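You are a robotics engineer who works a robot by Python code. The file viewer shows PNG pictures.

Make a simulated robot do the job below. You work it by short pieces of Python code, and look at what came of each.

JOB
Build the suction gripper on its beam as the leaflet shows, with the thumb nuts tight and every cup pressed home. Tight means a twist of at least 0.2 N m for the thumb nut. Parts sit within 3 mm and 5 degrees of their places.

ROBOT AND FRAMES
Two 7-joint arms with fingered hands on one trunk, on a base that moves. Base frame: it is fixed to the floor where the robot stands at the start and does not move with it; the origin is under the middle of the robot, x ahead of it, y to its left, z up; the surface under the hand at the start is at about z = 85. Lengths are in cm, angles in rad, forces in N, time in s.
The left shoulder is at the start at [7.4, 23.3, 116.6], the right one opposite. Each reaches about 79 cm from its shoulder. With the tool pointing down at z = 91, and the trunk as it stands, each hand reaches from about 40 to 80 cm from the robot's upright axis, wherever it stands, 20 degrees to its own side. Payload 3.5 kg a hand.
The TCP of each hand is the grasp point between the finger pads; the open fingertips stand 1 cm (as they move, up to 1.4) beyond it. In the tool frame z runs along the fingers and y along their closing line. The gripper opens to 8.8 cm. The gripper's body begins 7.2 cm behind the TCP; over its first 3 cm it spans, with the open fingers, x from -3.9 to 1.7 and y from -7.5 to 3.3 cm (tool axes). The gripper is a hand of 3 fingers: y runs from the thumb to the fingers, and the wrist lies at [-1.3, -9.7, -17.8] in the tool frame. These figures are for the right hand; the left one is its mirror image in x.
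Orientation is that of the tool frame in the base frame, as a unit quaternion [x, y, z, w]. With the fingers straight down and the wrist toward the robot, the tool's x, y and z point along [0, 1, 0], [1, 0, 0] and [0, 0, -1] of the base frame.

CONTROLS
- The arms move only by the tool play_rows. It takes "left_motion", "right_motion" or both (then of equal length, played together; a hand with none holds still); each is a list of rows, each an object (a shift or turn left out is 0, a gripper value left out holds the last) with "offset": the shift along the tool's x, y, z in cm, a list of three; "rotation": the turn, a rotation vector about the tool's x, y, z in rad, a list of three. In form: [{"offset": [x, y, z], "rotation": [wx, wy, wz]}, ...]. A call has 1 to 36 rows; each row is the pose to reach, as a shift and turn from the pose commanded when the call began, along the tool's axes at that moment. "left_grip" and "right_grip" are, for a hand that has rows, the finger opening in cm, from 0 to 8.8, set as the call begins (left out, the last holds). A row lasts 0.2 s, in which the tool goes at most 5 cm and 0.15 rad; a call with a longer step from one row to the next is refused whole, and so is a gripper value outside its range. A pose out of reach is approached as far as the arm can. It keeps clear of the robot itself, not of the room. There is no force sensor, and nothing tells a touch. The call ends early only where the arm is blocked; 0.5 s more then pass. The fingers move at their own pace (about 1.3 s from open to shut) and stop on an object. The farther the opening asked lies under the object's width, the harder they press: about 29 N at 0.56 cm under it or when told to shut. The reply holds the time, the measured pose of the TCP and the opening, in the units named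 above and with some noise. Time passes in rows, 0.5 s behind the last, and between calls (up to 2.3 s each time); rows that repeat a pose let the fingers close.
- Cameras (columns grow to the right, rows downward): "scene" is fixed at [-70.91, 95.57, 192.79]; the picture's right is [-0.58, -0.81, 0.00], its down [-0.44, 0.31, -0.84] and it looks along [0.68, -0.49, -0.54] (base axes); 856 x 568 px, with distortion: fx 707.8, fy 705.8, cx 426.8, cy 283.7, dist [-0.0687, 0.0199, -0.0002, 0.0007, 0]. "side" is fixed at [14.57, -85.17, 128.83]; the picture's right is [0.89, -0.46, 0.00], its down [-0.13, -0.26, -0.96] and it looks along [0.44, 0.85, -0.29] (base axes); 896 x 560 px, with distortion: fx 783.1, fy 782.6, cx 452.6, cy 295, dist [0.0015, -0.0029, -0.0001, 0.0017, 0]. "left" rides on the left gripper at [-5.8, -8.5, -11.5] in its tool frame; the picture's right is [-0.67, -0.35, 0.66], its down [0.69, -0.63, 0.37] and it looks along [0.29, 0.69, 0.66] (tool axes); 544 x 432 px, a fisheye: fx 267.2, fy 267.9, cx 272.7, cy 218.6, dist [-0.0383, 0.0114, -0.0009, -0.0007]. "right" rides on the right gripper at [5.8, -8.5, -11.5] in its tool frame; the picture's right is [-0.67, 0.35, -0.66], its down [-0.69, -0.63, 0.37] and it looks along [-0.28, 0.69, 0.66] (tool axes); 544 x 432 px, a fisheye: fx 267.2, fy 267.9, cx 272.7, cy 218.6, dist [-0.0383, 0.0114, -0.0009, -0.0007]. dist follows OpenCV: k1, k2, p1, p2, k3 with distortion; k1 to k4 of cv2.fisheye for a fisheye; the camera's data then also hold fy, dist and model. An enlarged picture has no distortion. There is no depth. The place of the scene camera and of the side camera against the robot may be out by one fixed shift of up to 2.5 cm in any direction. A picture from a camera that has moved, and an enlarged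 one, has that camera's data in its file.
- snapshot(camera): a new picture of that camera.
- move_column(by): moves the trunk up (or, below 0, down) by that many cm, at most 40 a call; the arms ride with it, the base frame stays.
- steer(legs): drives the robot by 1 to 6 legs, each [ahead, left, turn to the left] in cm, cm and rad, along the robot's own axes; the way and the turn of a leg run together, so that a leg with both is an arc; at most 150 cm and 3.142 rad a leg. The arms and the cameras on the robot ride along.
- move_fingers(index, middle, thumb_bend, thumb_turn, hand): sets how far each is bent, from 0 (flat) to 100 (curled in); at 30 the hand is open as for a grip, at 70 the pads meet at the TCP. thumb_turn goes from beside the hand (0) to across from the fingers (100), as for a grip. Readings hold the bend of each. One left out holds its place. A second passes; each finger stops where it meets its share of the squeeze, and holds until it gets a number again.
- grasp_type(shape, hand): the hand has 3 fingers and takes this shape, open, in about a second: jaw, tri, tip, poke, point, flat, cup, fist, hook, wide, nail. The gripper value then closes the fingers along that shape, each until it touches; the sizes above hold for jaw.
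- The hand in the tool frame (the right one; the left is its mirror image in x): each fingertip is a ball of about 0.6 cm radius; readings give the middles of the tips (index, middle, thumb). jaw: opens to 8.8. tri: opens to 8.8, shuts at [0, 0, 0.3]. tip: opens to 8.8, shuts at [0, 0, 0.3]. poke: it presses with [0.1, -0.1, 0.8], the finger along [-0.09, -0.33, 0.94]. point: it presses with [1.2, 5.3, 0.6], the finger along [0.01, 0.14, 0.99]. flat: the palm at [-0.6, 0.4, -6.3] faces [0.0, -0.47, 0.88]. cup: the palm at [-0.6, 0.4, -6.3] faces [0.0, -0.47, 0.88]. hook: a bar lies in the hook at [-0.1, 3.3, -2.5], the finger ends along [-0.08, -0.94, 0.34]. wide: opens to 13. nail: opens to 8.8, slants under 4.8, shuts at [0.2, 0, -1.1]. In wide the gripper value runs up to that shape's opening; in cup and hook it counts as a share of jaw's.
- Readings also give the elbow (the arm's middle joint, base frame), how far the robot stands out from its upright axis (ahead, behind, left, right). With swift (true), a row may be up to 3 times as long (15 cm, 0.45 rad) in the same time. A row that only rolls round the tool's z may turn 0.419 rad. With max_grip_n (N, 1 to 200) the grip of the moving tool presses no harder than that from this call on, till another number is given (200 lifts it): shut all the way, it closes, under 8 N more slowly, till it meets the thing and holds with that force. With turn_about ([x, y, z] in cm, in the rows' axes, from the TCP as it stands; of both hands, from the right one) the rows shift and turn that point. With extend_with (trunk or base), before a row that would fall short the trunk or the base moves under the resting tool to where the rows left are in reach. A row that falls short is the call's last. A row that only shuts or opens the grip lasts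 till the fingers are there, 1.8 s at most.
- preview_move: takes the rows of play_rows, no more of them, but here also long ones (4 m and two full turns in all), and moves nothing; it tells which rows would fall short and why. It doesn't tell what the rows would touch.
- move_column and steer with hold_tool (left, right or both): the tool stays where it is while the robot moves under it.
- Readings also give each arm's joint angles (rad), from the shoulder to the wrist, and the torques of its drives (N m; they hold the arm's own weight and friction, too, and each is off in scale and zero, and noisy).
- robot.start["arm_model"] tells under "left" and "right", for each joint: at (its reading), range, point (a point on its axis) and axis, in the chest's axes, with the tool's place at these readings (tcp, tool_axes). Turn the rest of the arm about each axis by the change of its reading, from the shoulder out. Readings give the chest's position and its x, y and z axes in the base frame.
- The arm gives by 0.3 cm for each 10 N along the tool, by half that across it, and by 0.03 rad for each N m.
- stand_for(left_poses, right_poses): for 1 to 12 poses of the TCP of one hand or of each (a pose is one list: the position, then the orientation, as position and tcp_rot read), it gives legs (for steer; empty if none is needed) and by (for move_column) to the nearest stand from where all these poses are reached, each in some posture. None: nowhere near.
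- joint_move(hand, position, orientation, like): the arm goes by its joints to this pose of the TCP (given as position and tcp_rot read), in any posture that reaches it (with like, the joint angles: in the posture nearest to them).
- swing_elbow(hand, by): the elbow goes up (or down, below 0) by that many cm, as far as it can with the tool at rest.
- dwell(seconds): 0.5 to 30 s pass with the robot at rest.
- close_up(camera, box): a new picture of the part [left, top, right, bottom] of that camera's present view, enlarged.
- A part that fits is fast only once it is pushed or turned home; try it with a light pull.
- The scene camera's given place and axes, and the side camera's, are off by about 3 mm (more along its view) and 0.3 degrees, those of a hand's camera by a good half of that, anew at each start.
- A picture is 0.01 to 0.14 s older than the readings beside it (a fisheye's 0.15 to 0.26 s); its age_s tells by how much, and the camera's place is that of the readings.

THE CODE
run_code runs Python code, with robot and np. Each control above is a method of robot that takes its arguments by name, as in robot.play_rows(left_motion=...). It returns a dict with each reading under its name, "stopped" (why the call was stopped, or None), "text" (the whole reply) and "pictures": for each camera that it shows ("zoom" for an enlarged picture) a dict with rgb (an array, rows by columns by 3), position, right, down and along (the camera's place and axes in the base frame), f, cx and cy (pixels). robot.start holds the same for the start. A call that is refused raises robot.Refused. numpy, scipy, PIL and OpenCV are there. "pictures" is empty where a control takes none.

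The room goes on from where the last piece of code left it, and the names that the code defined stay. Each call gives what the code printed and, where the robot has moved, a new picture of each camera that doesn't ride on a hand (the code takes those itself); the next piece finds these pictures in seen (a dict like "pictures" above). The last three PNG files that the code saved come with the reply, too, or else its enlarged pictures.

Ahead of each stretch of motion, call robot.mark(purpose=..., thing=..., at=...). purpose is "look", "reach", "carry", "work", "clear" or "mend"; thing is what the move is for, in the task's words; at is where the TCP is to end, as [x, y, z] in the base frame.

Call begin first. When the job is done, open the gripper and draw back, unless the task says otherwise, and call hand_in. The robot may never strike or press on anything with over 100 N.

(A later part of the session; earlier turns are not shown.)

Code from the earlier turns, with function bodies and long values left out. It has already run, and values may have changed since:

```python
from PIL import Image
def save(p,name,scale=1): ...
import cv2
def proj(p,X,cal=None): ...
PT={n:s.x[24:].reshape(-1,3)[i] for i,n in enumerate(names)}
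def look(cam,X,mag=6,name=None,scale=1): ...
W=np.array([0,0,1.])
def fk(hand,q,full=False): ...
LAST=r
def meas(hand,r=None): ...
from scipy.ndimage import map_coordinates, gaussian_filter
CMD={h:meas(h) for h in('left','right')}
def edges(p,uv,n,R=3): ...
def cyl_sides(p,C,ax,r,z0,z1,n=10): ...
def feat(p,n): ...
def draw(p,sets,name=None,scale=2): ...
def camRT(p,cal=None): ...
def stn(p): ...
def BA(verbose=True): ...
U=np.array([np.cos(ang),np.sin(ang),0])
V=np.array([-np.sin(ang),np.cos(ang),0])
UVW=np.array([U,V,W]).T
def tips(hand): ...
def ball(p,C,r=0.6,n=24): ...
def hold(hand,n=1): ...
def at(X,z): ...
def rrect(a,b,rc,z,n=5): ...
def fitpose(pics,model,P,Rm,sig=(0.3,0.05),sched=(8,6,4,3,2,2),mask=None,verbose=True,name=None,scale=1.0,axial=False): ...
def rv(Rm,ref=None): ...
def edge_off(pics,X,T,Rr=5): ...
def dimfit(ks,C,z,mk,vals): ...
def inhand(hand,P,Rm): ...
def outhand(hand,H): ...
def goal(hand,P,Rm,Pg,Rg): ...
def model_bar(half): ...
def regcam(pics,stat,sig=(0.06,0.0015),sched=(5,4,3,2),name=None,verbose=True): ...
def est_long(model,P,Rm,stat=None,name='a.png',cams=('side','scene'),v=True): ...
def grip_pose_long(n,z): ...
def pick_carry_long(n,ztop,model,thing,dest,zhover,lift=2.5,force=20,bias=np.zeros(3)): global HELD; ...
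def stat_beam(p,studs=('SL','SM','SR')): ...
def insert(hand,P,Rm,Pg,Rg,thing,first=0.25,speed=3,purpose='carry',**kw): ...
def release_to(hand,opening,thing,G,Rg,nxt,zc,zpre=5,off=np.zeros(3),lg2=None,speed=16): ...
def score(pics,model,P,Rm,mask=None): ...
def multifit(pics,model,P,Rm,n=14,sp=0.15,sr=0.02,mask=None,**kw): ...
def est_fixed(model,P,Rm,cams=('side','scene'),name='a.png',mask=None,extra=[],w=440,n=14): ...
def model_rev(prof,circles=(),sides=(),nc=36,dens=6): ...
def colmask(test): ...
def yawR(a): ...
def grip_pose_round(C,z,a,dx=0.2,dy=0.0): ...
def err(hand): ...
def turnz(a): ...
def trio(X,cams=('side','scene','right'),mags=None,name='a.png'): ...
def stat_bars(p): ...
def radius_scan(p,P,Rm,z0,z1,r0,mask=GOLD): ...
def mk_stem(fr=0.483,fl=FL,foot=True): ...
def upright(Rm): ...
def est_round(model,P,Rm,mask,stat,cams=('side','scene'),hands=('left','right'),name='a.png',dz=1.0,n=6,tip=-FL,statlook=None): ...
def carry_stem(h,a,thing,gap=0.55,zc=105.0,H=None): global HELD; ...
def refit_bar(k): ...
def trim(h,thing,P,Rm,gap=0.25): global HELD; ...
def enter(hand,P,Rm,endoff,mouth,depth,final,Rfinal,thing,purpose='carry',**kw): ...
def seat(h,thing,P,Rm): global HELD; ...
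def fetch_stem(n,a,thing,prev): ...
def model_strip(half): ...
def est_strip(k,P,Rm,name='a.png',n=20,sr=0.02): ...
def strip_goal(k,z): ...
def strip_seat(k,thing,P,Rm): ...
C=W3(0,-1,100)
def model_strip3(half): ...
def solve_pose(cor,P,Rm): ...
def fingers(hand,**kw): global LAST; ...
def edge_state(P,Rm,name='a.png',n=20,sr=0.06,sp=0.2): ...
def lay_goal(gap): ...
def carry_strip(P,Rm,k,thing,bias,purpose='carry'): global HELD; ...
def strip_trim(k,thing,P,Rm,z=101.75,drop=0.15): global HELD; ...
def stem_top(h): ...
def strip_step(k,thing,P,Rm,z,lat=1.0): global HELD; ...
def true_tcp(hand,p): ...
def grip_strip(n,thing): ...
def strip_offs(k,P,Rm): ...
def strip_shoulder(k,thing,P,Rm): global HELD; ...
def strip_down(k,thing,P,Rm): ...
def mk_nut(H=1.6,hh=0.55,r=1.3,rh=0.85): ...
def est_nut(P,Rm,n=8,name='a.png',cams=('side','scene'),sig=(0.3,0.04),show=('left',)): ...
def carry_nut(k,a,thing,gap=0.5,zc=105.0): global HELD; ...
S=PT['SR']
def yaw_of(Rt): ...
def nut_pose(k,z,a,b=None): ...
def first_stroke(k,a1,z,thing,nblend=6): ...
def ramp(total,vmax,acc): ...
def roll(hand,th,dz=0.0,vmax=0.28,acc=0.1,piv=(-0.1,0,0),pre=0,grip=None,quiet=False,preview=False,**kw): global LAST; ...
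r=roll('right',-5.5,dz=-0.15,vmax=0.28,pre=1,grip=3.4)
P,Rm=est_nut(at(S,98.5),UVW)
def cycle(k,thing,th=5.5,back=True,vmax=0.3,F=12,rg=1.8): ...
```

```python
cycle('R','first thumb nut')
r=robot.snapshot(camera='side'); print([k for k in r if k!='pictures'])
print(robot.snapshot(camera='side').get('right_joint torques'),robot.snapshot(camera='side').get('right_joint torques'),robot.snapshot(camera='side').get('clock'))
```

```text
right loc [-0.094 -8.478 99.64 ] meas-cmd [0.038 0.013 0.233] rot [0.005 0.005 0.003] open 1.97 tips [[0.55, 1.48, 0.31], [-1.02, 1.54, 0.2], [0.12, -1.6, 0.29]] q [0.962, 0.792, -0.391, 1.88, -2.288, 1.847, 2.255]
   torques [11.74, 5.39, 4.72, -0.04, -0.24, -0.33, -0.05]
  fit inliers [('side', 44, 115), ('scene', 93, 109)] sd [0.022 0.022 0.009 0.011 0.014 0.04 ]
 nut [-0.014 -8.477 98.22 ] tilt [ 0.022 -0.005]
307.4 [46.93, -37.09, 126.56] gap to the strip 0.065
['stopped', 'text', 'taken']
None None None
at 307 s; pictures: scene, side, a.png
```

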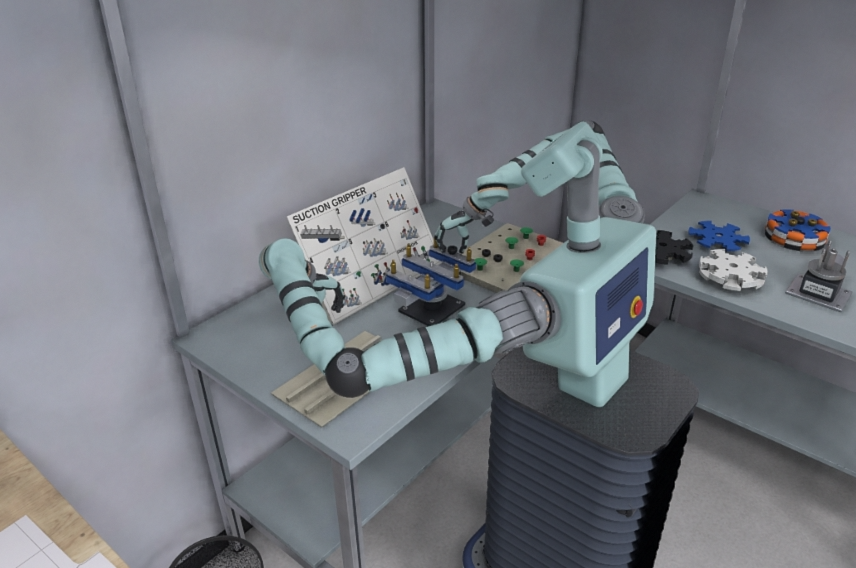

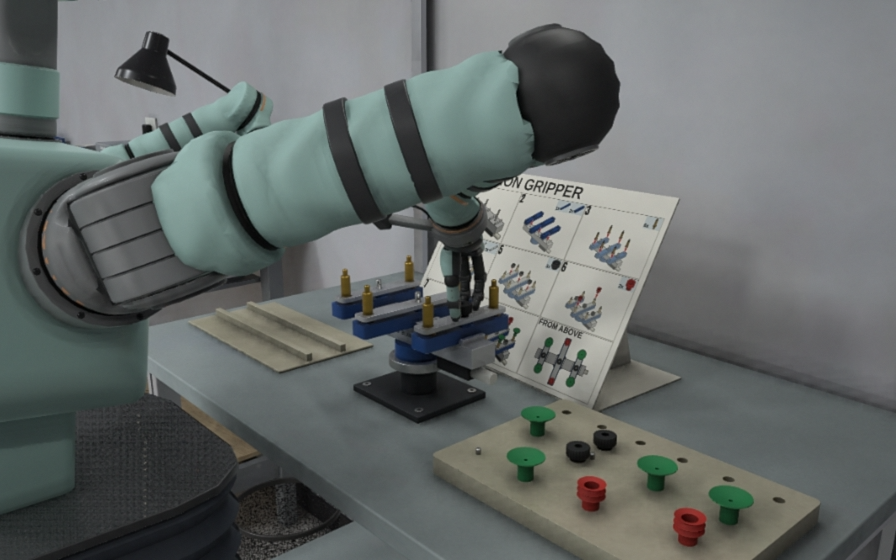

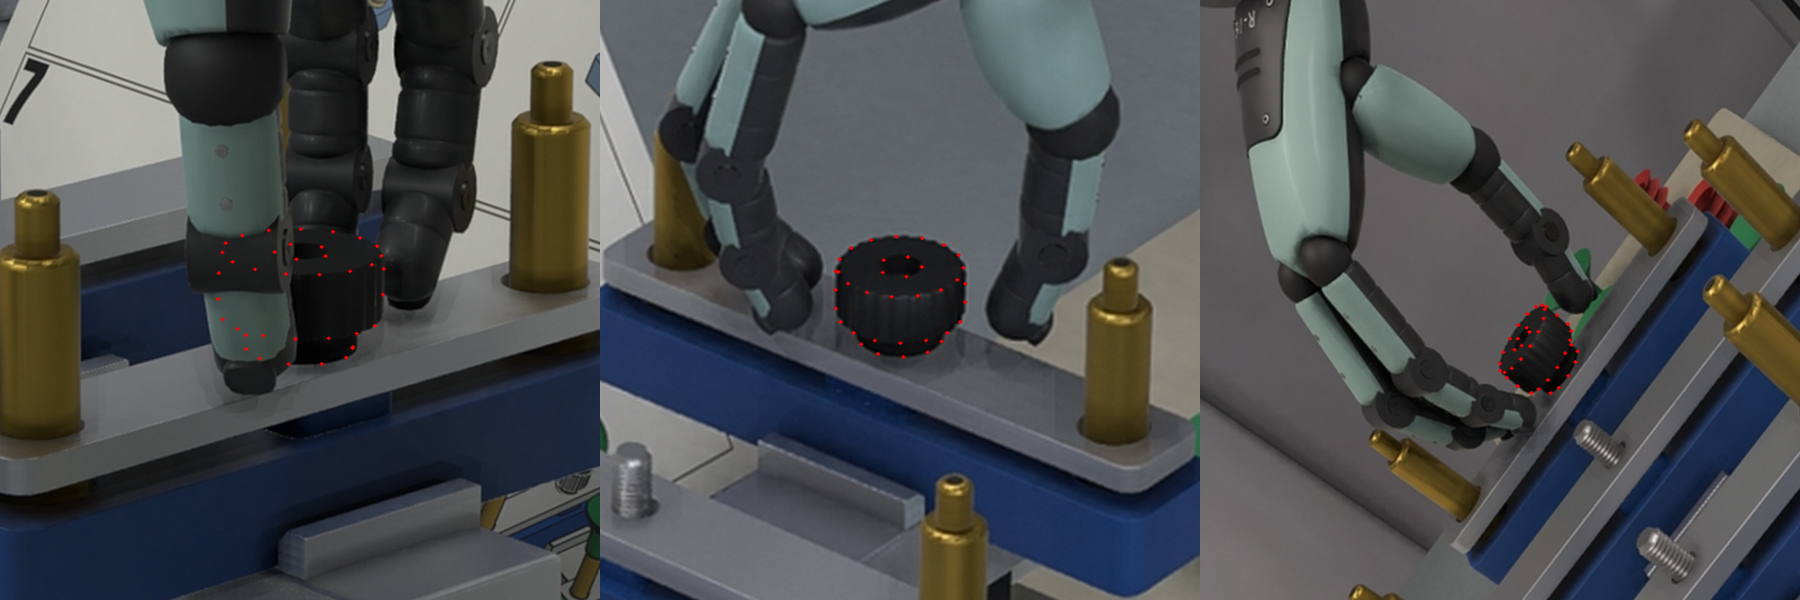

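```python
q=np.array(LAST['right_joint angles']); p_,t_,pts,axs=fk('right',q,True)
for i in (4,5,6): print(i+1,'axis in tool',t_.T@axs[i],'moment arm',t_.T@np.cross(axs[i],p_-pts[i]))
robot.mark(purpose='work',thing='first thumb nut',at=CMD['right'][0].tolist())
r=roll('right',2.9,dz=0.05,vmax=0.28,pre=1,grip=1.5,max_grip_n=26)
P,Rm=est_nut(at(S,98.17),UVW,n=4)
```

```text
5 axis in tool [0.623 0.707 0.333] moment arm [  9.349 -10.659   5.142]
6 axis in tool [ 0.608 -0.192  0.771] moment arm [-10.876  -9.828   6.137]
7 axis in tool [0.    0.602 0.799] moment arm [ 2.958  1.011 -0.762]
right loc [ 0.016 -8.414 99.43 ] meas-cmd [-0.016  0.179  0.073] rot [0.002 0.008 0.001] open 1.75 tips [[0.54, 1.5, 0.32], [-1.02, 1.27, 0.21], [-0.03, -1.62, 0.2]] q [1.908, 0.63, -1.695, 1.318, -2.049, 2.524, -0.747]
   torques [14.04, 6.99, 3.65, -3.86, -1.03, -0.36, 0.21]
  fit inliers [('side', 41, 115), ('scene', 83, 109)] sd [0.022 0.023 0.01  0.011 0.014 0.04 ]
 nut [-0.01  -8.476 98.158] tilt [ 0.022 -0.008]
at 311 s; pictures: scene, side, a.png
```

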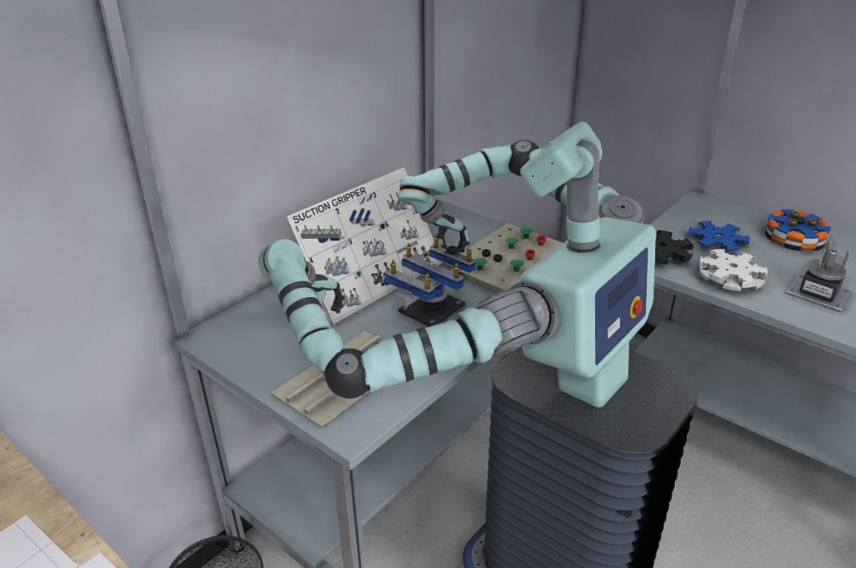

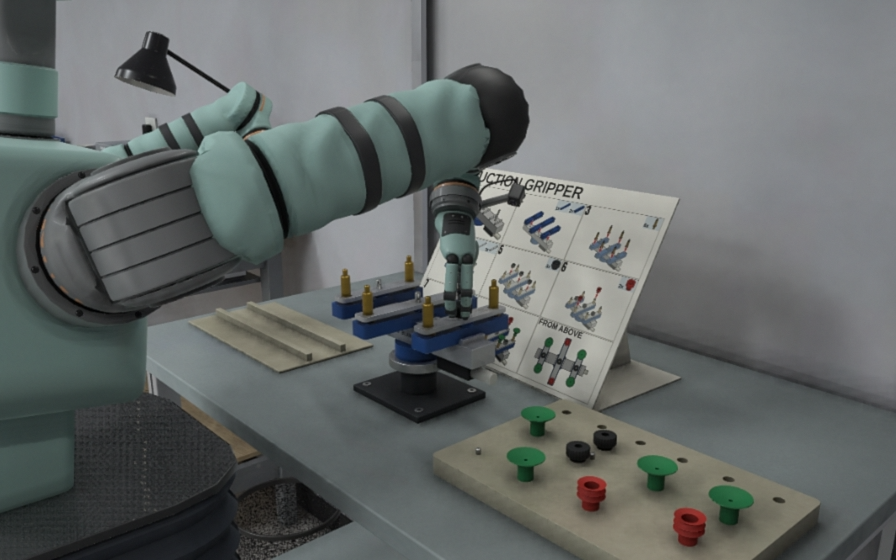

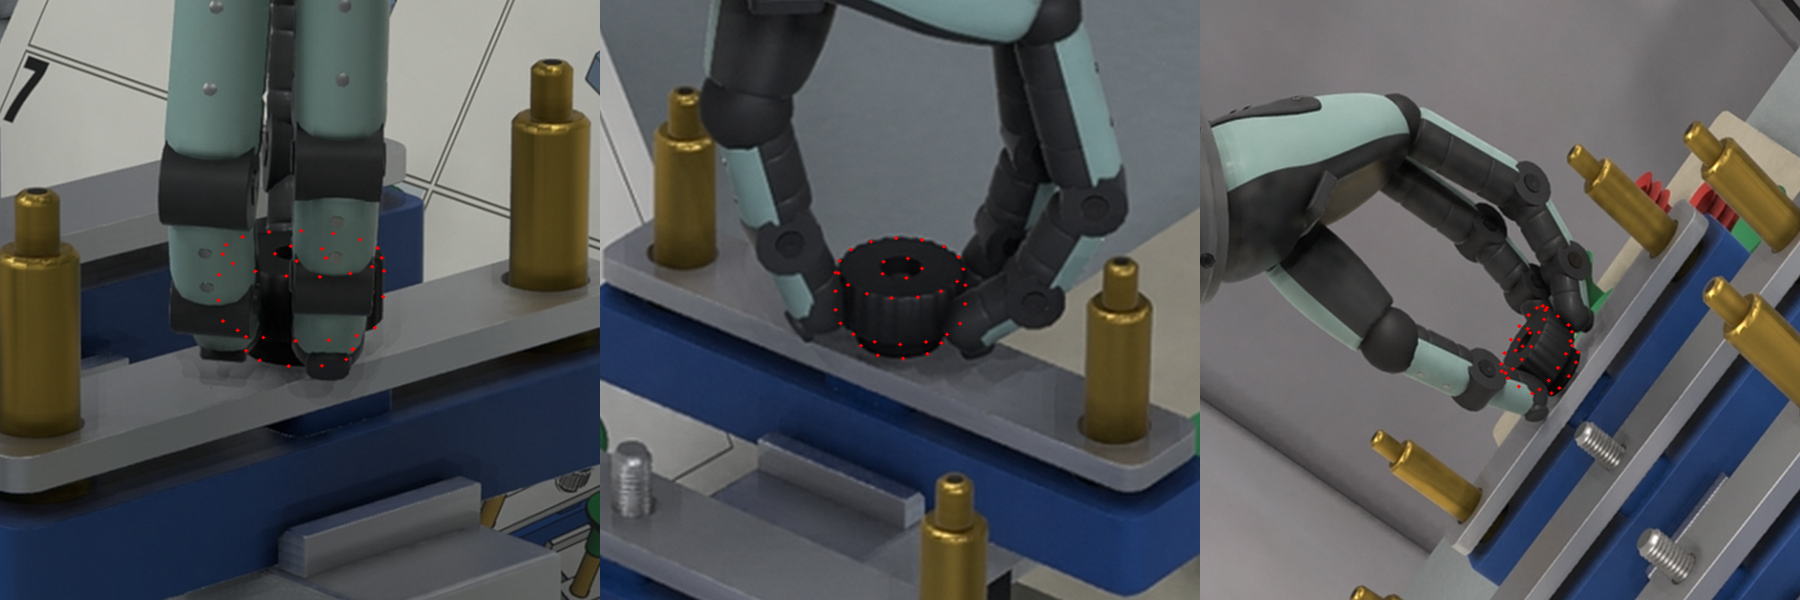

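```python
T0=np.array(LAST['right_joint torques'])
robot.mark(purpose='work',thing='first thumb nut',at=CMD['right'][0].tolist())
r=roll('right',0.4,vmax=0.12,acc=0.1)
T1=np.array(LAST['right_joint torques']); print(T1-T0, LAST['right_bend'])
P,Rm=est_nut(at(S,98.17),UVW,n=4)
```

```text
right loc [-0.005 -8.533 99.39 ] meas-cmd [-0.002  0.081  0.033] rot [-0.     0.003  0.008] open 1.75 tips [[0.55, 1.52, 0.4], [-0.93, 1.35, 0.31], [0.1, -1.6, 0.18]] q [1.808, 0.661, -1.566, 1.232, -1.984, 2.552, -0.426]
   torques [14.61, 6.48, 4.02, -3.75, -0.88, -0.13, 0.21]
[ 0.57 -0.51  0.37  0.11  0.15  0.23  0.  ] [61.0, 63.0, 61.0, 100.0]
  fit inliers [('side', 50, 115), ('scene', 85, 109)] sd [0.019 0.026 0.01  0.015 0.012 0.04 ]
 nut [ 0.    -8.445 98.153] tilt [ 0.01 -0.03]
at 313 s; pictures: scene, side, a.png
```

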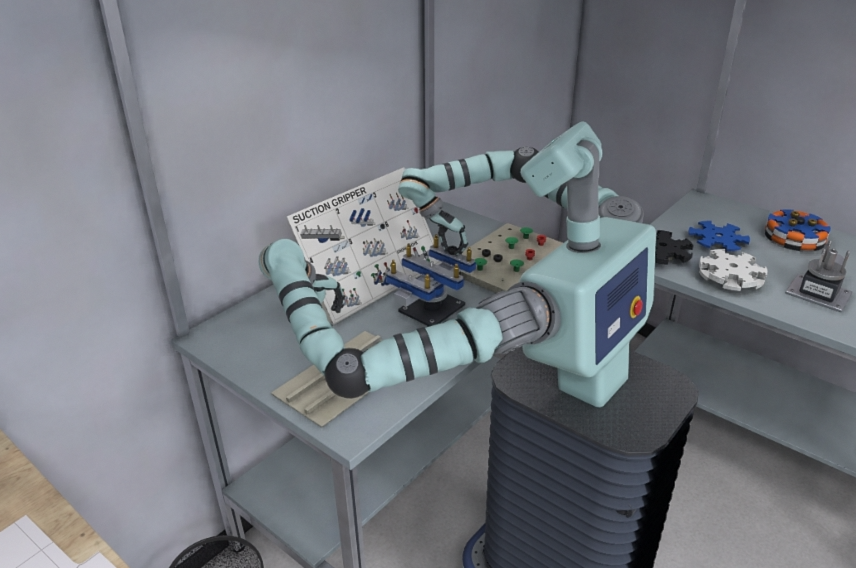

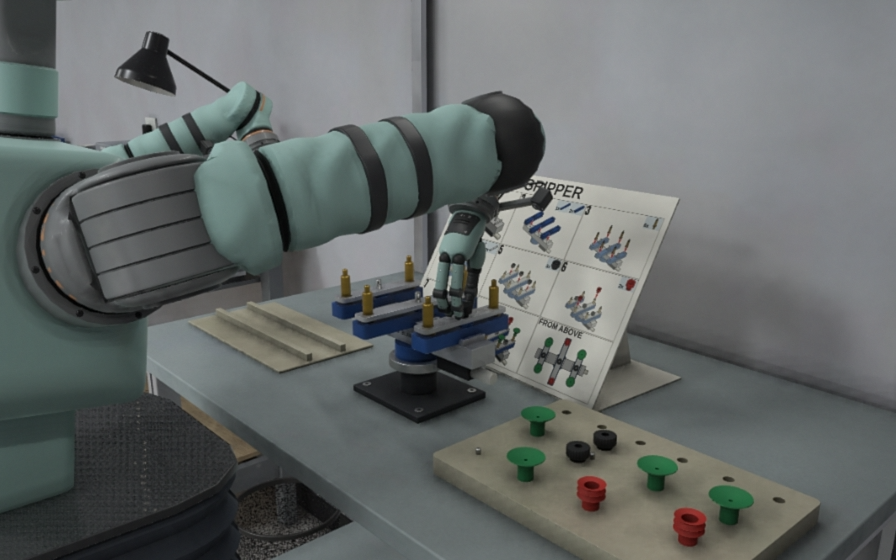

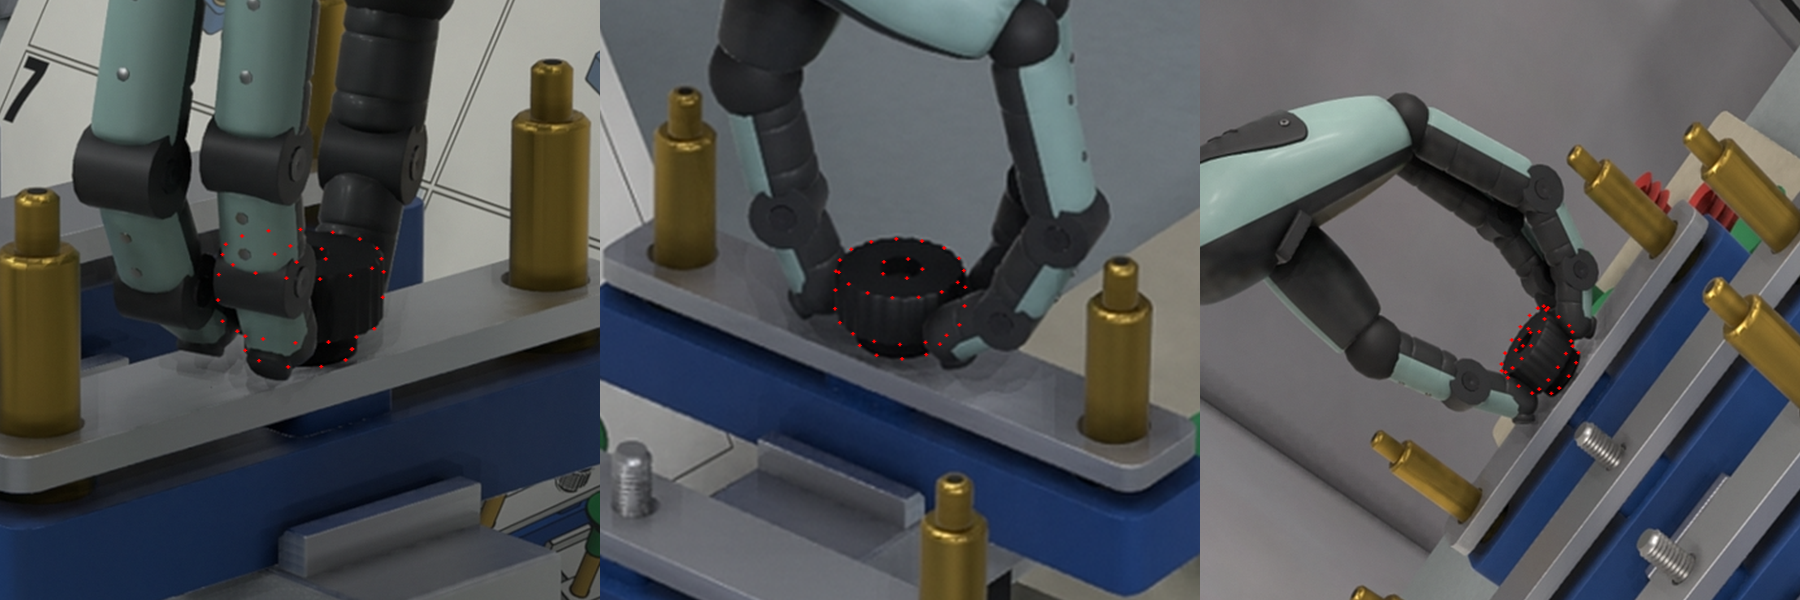

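```python
def knurl(C,cam,rng=1.1,name=None):
    """intensity round the knurl (angle in loc frame); C = hub bottom centre"""
    ps=[look(cam,C+W*1.1,6) for _ in range(3)]; p=ps[0]
    g=np.mean([x['rgb'].astype(float).mean(2) for x in ps],0)
    d=(camRT(p)[1]-C)@UVW; a0=np.arctan2(d[1],d[0]); A=a0+np.linspace(-rng,rng,220)
    I=[]
    for z in np.linspace(0.7,1.45,16):
        X=C+1.28*(np.cos(A)[:,None]*U+np.sin(A)[:,None]*V)+z*W; uv=proj(p,X); I.append(map_coordinates(g,[uv[:,1],uv[:,0]],order=1))
    return A,np.array(I)
import matplotlib
C=at(S,98.155)
K0={c:knurl(C,c) for c in ('side','scene','left')}
def kshow(Ks,name='a.png'):
    rows=[]
    for K in Ks:
        rows.append(np.hstack([cv2.resize(np.clip((K[c][1]-5)*5,0,255).astype(np.uint8),(660,100)) for c in K]))
    Image.fromarray(np.vstack(rows)).save(name)
kshow([K0])
```

```text
Traceback (most recent call last):
  File "code112", line 10, in <module>
    import matplotlib
ModuleNotFoundError: No module named 'matplotlib'
at 313 s; pictures: none, as the robot has not moved
```

```python
C=at(S,98.155)
K0={c:knurl(C,c) for c in ('side','scene','left')}
def kshow(Ks,name='a.png'):
    rows=[]
    for K in Ks:
        rows.append(np.hstack([np.pad(cv2.resize(np.clip((K[c][1]-5)*5,0,255).astype(np.uint8),(640,100)),4,constant_values=255) for c in K]))
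    Image.fromarray(np.vstack(rows)).save(name)
kshow([K0])
A,I=K0['scene']; y=I.mean(0); y=y-gaussian_filter(y,12); m=slice(20,130)
print([(n,round(abs(np.sum(y[m]*np.exp(-1j*n*A[m]))),1)) for n in range(18,36)])
```

```text
[(18, np.float64(31.4)), (19, np.float64(37.6)), (20, np.float64(44.5)), (21, np.float64(51.1)), (22, np.float64(56.7)), (23, np.float64(60.4)), (24, np.float64(61.7)), (25, np.float64(61.0)), (26, np.float64(58.4)), (27, np.float64(54.5)), (28, np.float64(49.4)), (29, np.float64(42.9)), (30, np.float64(34.9)), (31, np.float64(25.4)), (32, np.float64(15.0)), (33, np.float64(4.6)), (34, np.float64(4.6)), (35, np.float64(11.2))]
at 313 s; pictures: a.png
```

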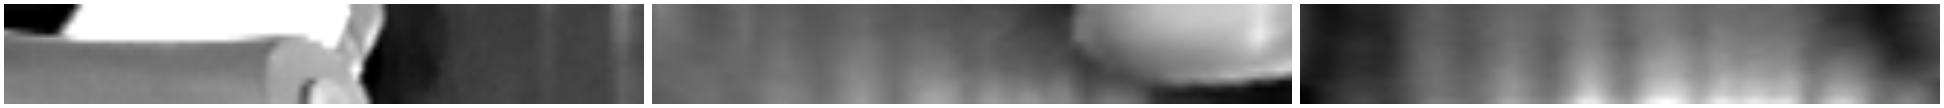

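```python
def kphase(K,c,sl):
    A,I=K[c]; y=I.mean(0); y=y-gaussian_filter(y,12); z=np.sum((y*np.exp(-24j*A))[sl]*np.hanning(len(y[sl]))); return round(-np.angle(z)/24,3),round(abs(z),1)
robot.mark(purpose='work',thing='first thumb nut',at=CMD['right'][0].tolist())
r=roll('right',0.39,vmax=0.12,acc=0.1,grip=1.3,max_grip_n=200)
T2=np.array(LAST['right_joint torques']); print(T2-T1, LAST['right_bend'])
K1={c:knurl(C,c) for c in ('side','scene','left')}
kshow([K0,K1],'b.png')
for c,sl in(('scene',slice(10,110)),('left',slice(50,150))): print(c,kphase(K0,c,sl),kphase(K1,c,sl))
P,Rm=est_nut(at(S,98.17),UVW,n=4)
```

```text
right loc [ 0.114 -8.513 99.44 ] meas-cmd [0.155 0.107 0.083] rot [0.001 0.006 0.005] open 1.59 tips [[0.55, 1.52, 0.4], [-1.07, 1.37, 0.31], [0.23, -1.64, 0.2]] q [1.656, 0.709, -1.323, 1.22, -1.963, 2.519, -0.012]
   torques [15.23, 4.62, 4.7, -1.92, -0.05, 0.08, 0.02]
[ 0.62 -1.86  0.68  1.83  0.83  0.21 -0.19] [61.0, 63.0, 61.0, 100.0]
scene (np.float64(-0.002), np.float64(38.6)) (np.float64(-0.054), np.float64(11.7))
left (np.float64(-0.003), np.float64(90.4)) (np.float64(-0.054), np.float64(48.4))
  fit inliers [('side', 65, 115), ('scene', 58, 109)] sd [0.019 0.023 0.009 0.01  0.012 0.04 ]
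 nut [ 0.024 -8.483 98.136] tilt [0.01  0.005]
at 314 s; pictures: scene, side, b.png, a.png
```

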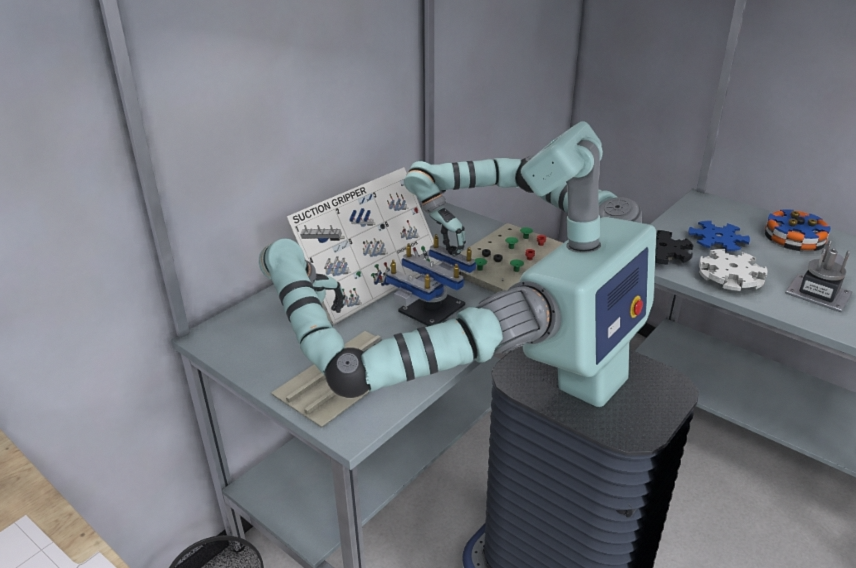

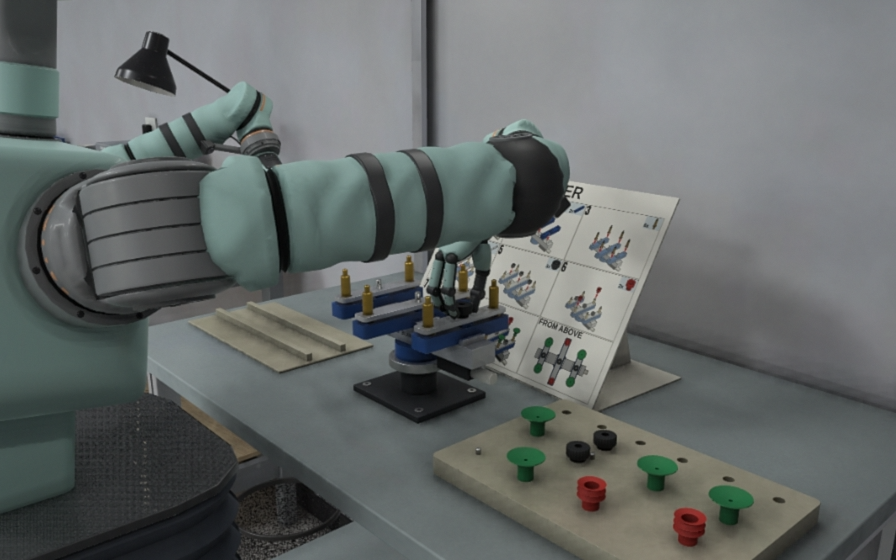

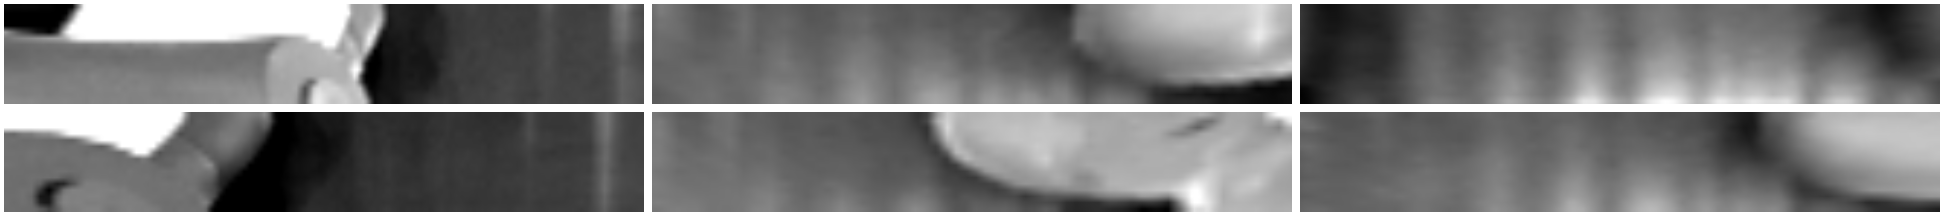

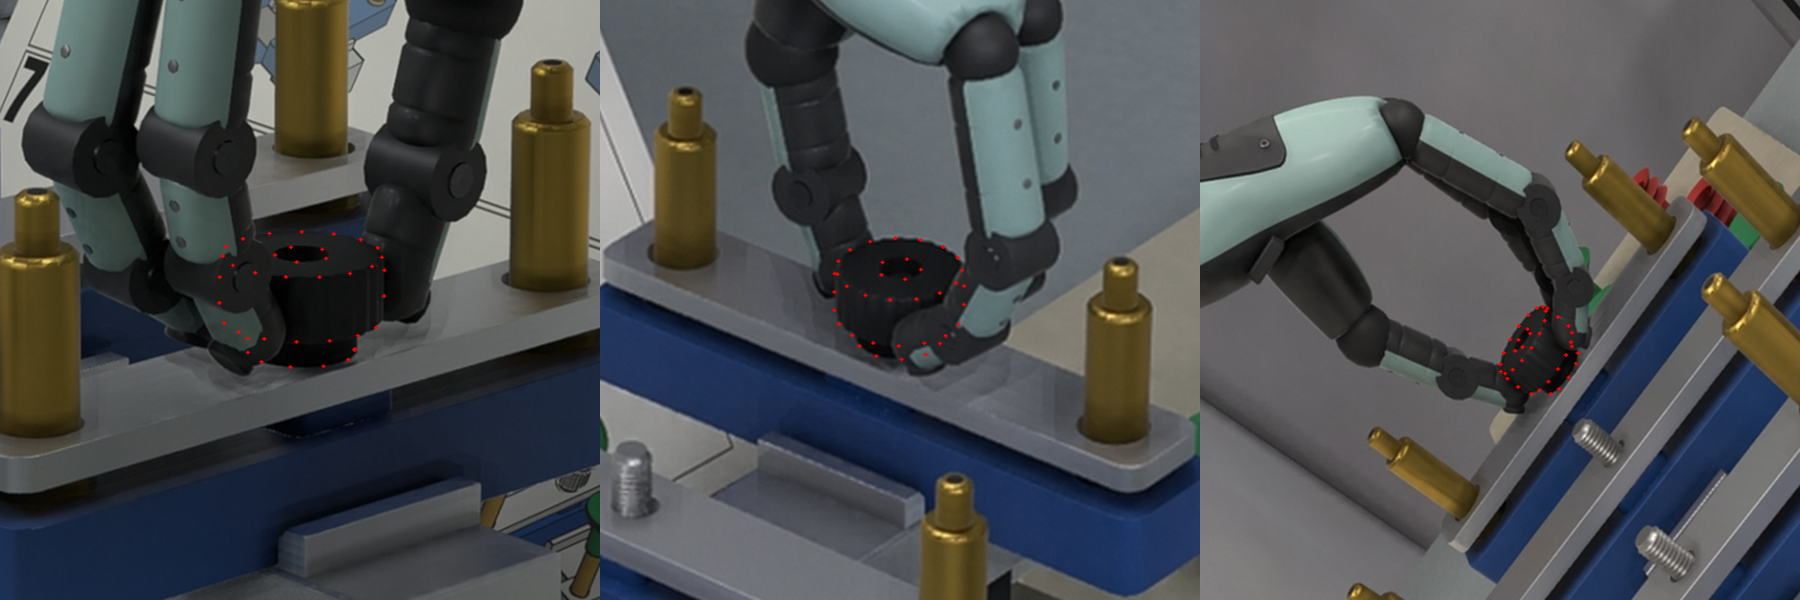

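```python
LOG=[]
def logit(tag):
    LOG.append((tag,np.array(LAST['right_joint angles']),np.array(LAST['right_joint torques']),np.array(LAST['chest axes']).T,meas('right'),CMD['right']))
logit('R twist')
robot.mark(purpose='work',thing='first thumb nut',at=CMD['right'][0].tolist())
r=roll('right',0.2,vmax=0.12,acc=0.1); logit('R twist')
T3=np.array(LAST['right_joint torques']); print(T3-T2, LAST['right_bend'])
K2={c:knurl(C,c) for c in ('side','scene','left')}
kshow([K0,K1,K2],'b.png')
for c,sl in(('side',slice(120,220)),('scene',slice(10,80)),('left',slice(30,120))): print(c,kphase(K0,c,sl),kphase(K1,c,sl),kphase(K2,c,sl))
```

```text
right loc [-0.089 -8.614 99.36 ] meas-cmd [-0.028  0.003  0.003] rot [ 0.003 -0.001  0.001] open 1.54 tips [[0.55, 1.52, 0.4], [-0.87, 1.41, 0.33], [0.14, -1.66, 0.19]] q [1.564, 0.74, -1.178, 1.257, -1.941, 2.442, 0.257]
   torques [14.97, 4.47, 4.8, -1.75, -0.16, -0.09, -0.06]
[-0.26 -0.15  0.1   0.17 -0.11 -0.17 -0.08] [61.0, 62.0, 61.0, 100.0]
side (np.float64(-0.0), np.float64(14.4)) (np.float64(-0.037), np.float64(22.2)) (np.float64(0.024), np.float64(8.2))
scene (np.float64(-0.009), np.float64(17.6)) (np.float64(-0.065), np.float64(9.8)) (np.float64(-0.084), np.float64(4.9))
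left (np.float64(-0.009), np.float64(66.1)) (np.float64(-0.057), np.float64(40.3)) (np.float64(0.043), np.float64(40.6))
at 315 s; pictures: scene, side, b.png
```

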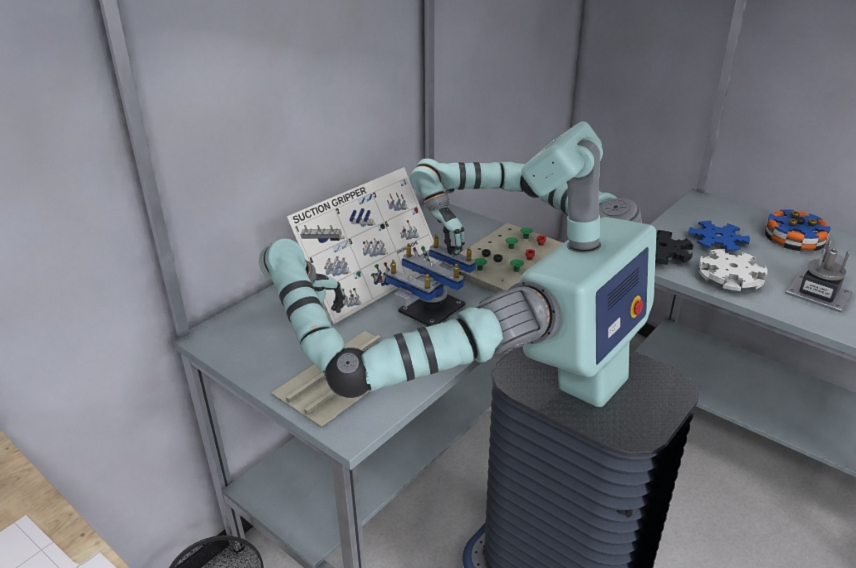

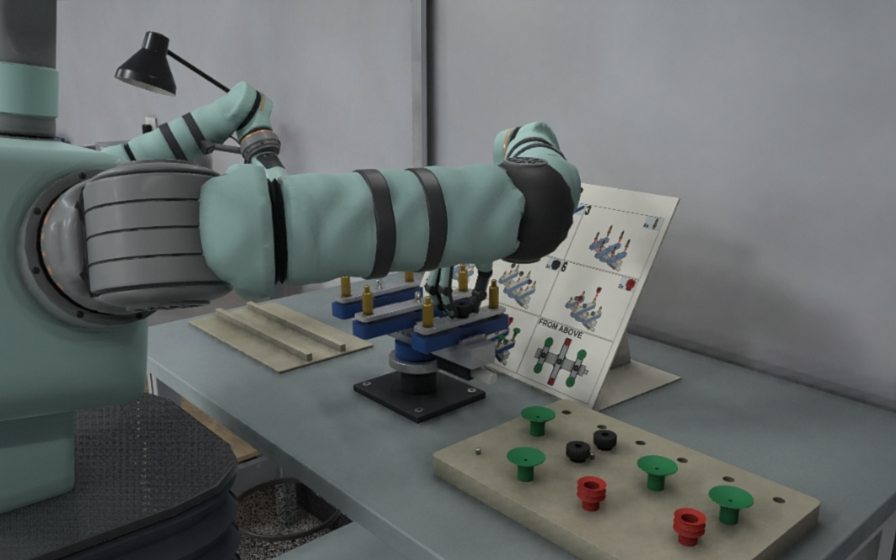

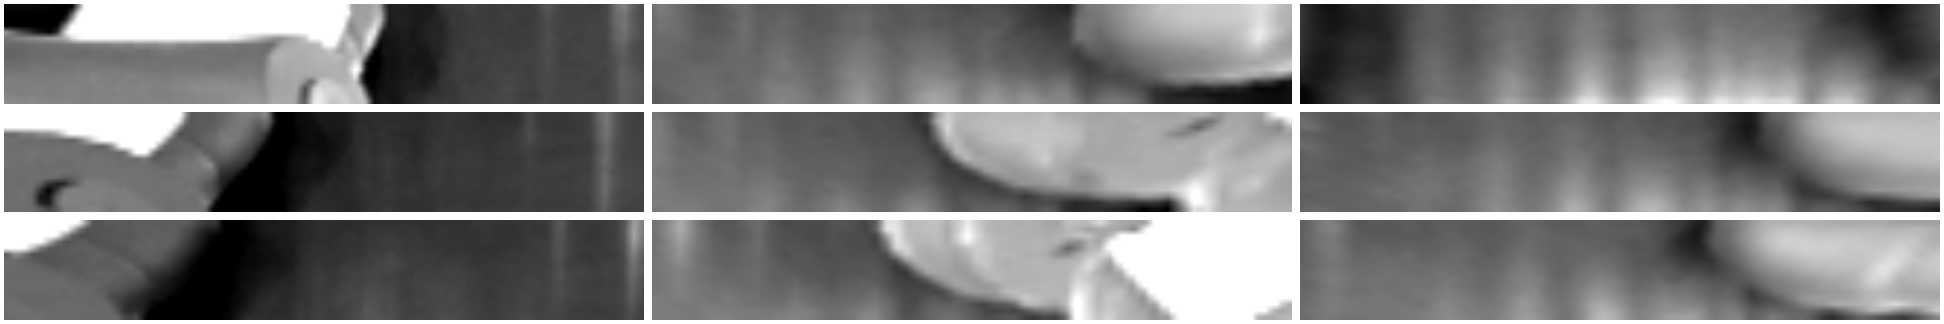

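```python
robot.mark(purpose='work',thing='first thumb nut',at=CMD['right'][0].tolist())
r=roll('right',0.92,vmax=0.15,acc=0.1); logit('R twist')
T4=np.array(LAST['right_joint torques']); print(T4-T3, LAST['right_bend'])
K3={c:knurl(C,c) for c in ('side','scene','left')}
kshow([K0,K1,K2,K3],'b.png')
P,Rm=est_nut(at(S,98.15),UVW,n=4)
```

```text
right loc [-0.132 -8.582 99.49 ] meas-cmd [-0.004 -0.023  0.133] rot [0.004 0.006 0.007] open 1.55 tips [[0.56, 1.38, 0.33], [-0.95, 1.54, 0.44], [-0.13, -1.58, 0.2]] q [1.161, 0.796, -0.6, 1.564, -2.002, 2.049, 1.426]
   torques [13.86, 6.58, 5.66, -0.74, -0.4, -0.57, -0.07]
[-1.11  2.11  0.86  1.01 -0.24 -0.48 -0.01] [62.0, 62.0, 61.0, 100.0]
  fit inliers [('side', 0, 115), ('scene', 46, 109)] sd [0.206 0.162 0.151 0.026 0.03  0.04 ]
 nut [ 0.009 -8.489 98.115] tilt [ 0.005 -0.005]
at 317 s; pictures: scene, side, b.png, a.png
```

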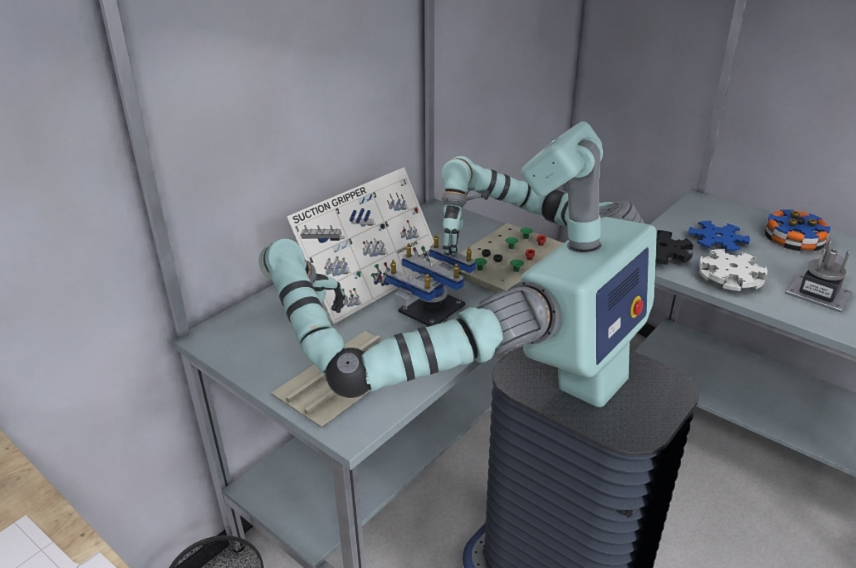

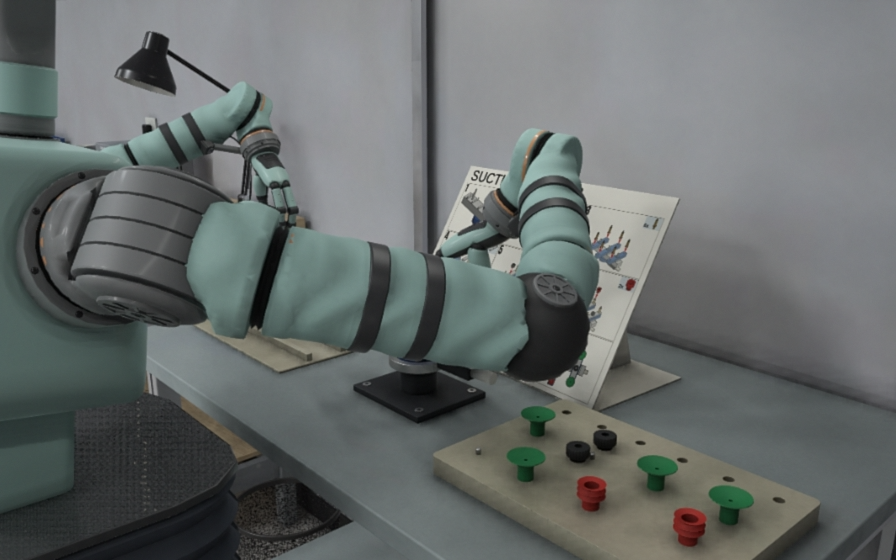

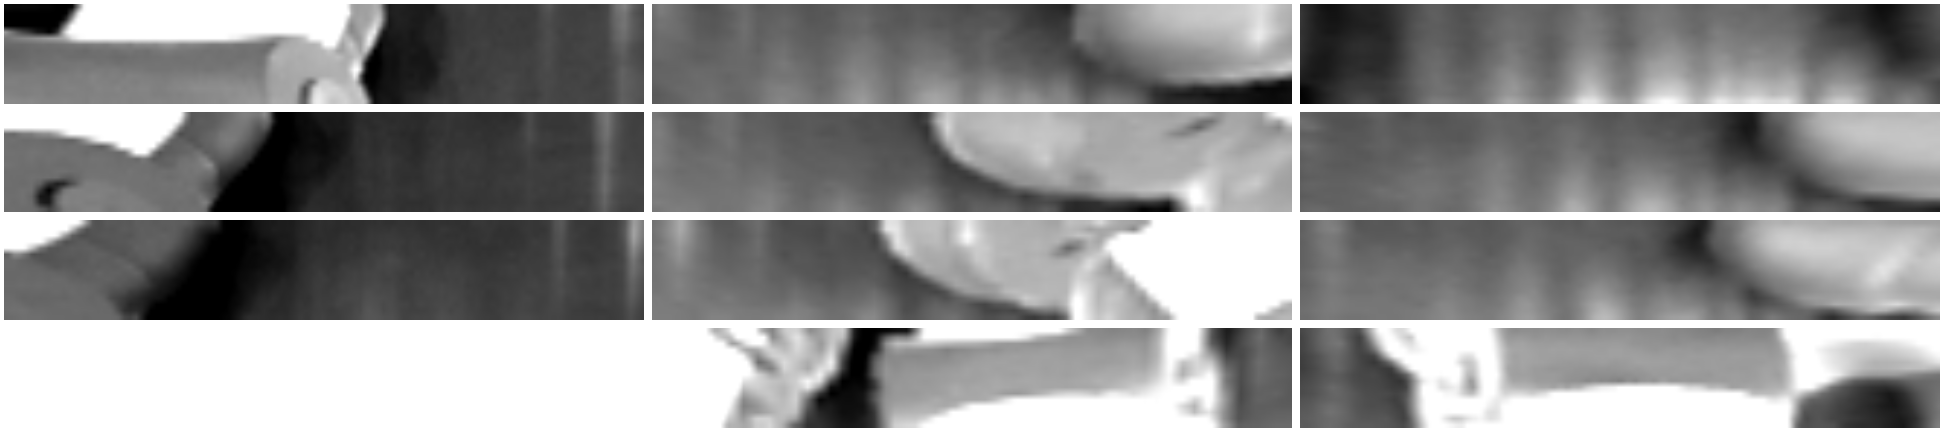

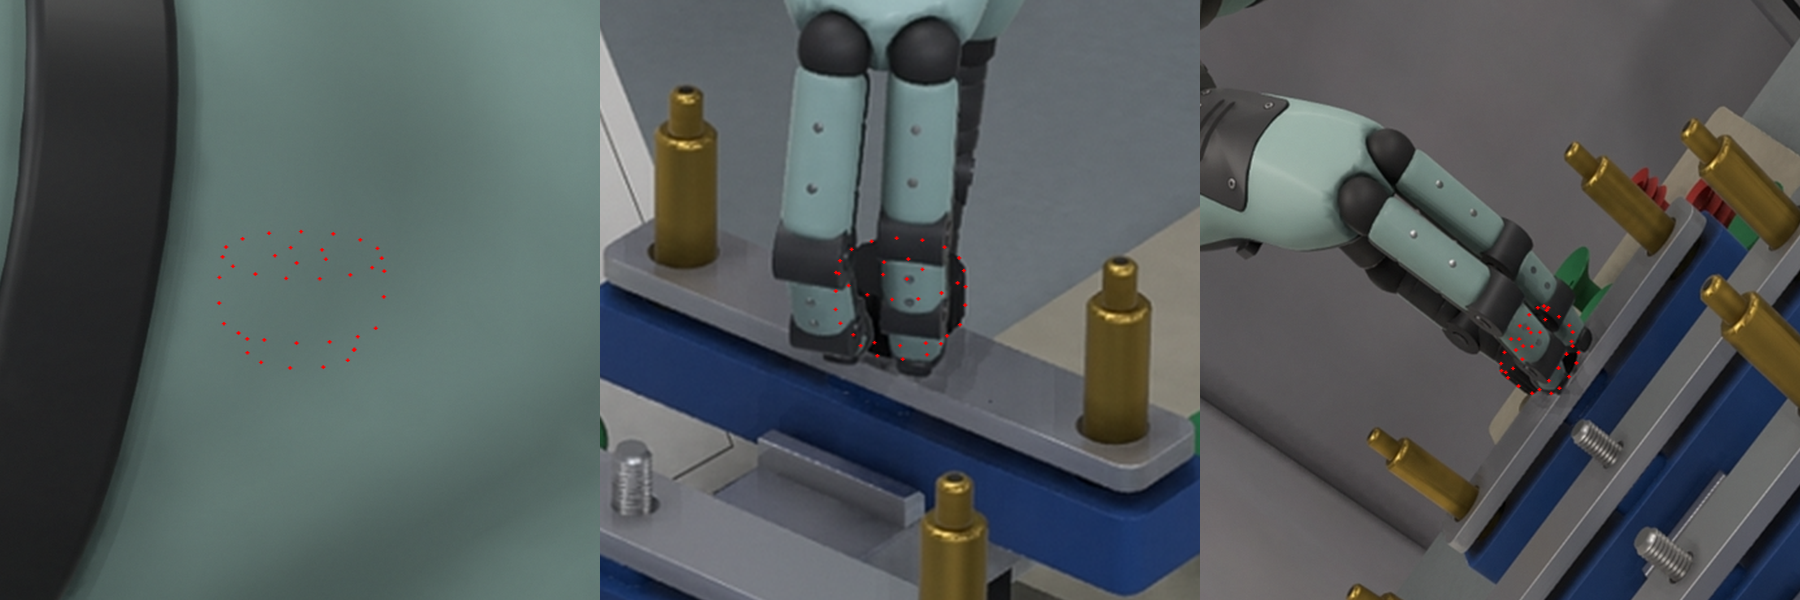

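```python
def handpic():
    Pm,Rt=CMD['right']; p=look('right',at(Pm,98.155+1.2),5); return p
def hp_fixed(box=None):
    return robot.close_up(camera='right',box=BOXN)['pictures']['zoom']
s=robot.snapshot(camera='right'); save(s['pictures']['right'],'c.png',1.5)
```

```text
at 317 s; pictures: c.png
```

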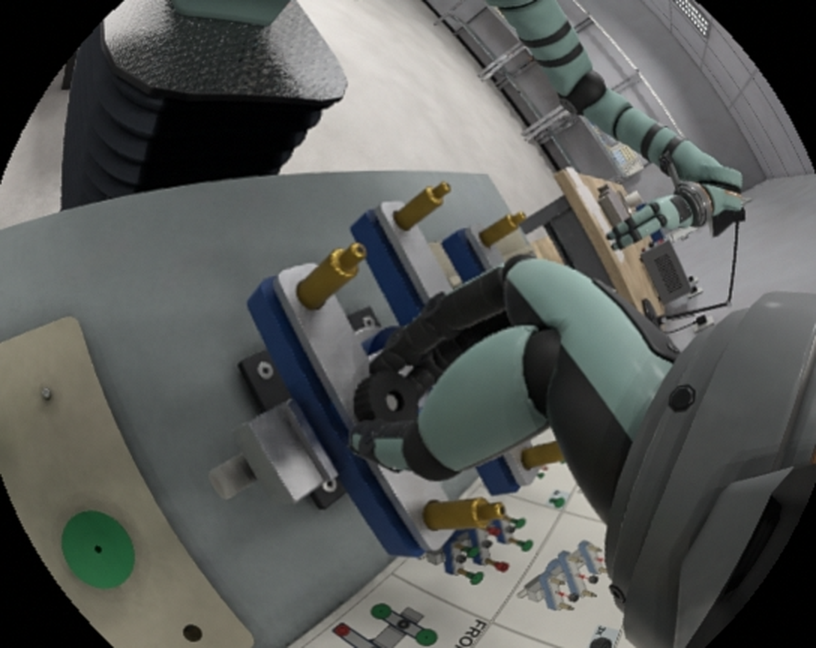

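```python
BOXN=[215,222,305,312]
def hn():
    im=np.mean([hp_fixed()['rgb'].astype(float) for _ in range(3)],0); return (255*(im/255)**0.55).astype(np.uint8)
H0=hn()
robot.mark(purpose='work',thing='first thumb nut',at=CMD['right'][0].tolist())
r=roll('right',0.65,vmax=0.15,acc=0.1); logit('R twist')
H1=hn(); Image.fromarray(np.hstack([H0,H1])).save('b.png')
print(LAST['right_bend'])
```

```text
right loc [-0.342 -8.361 99.49 ] meas-cmd [-0.209  0.134  0.133] rot [0.005 0.003 0.001] open 1.64 tips [[0.52, 1.18, 0.29], [-0.82, 1.47, 0.41], [0.38, -1.6, 0.23]] q [0.965, 0.792, -0.401, 1.861, -2.264, 1.843, 2.211]
   torques [12.39, 8.15, 6.4, -1.4, -1.76, -1.56, -0.2]
[64.0, 61.0, 61.0, 99.0]
at 319 s; pictures: scene, side, b.png
```

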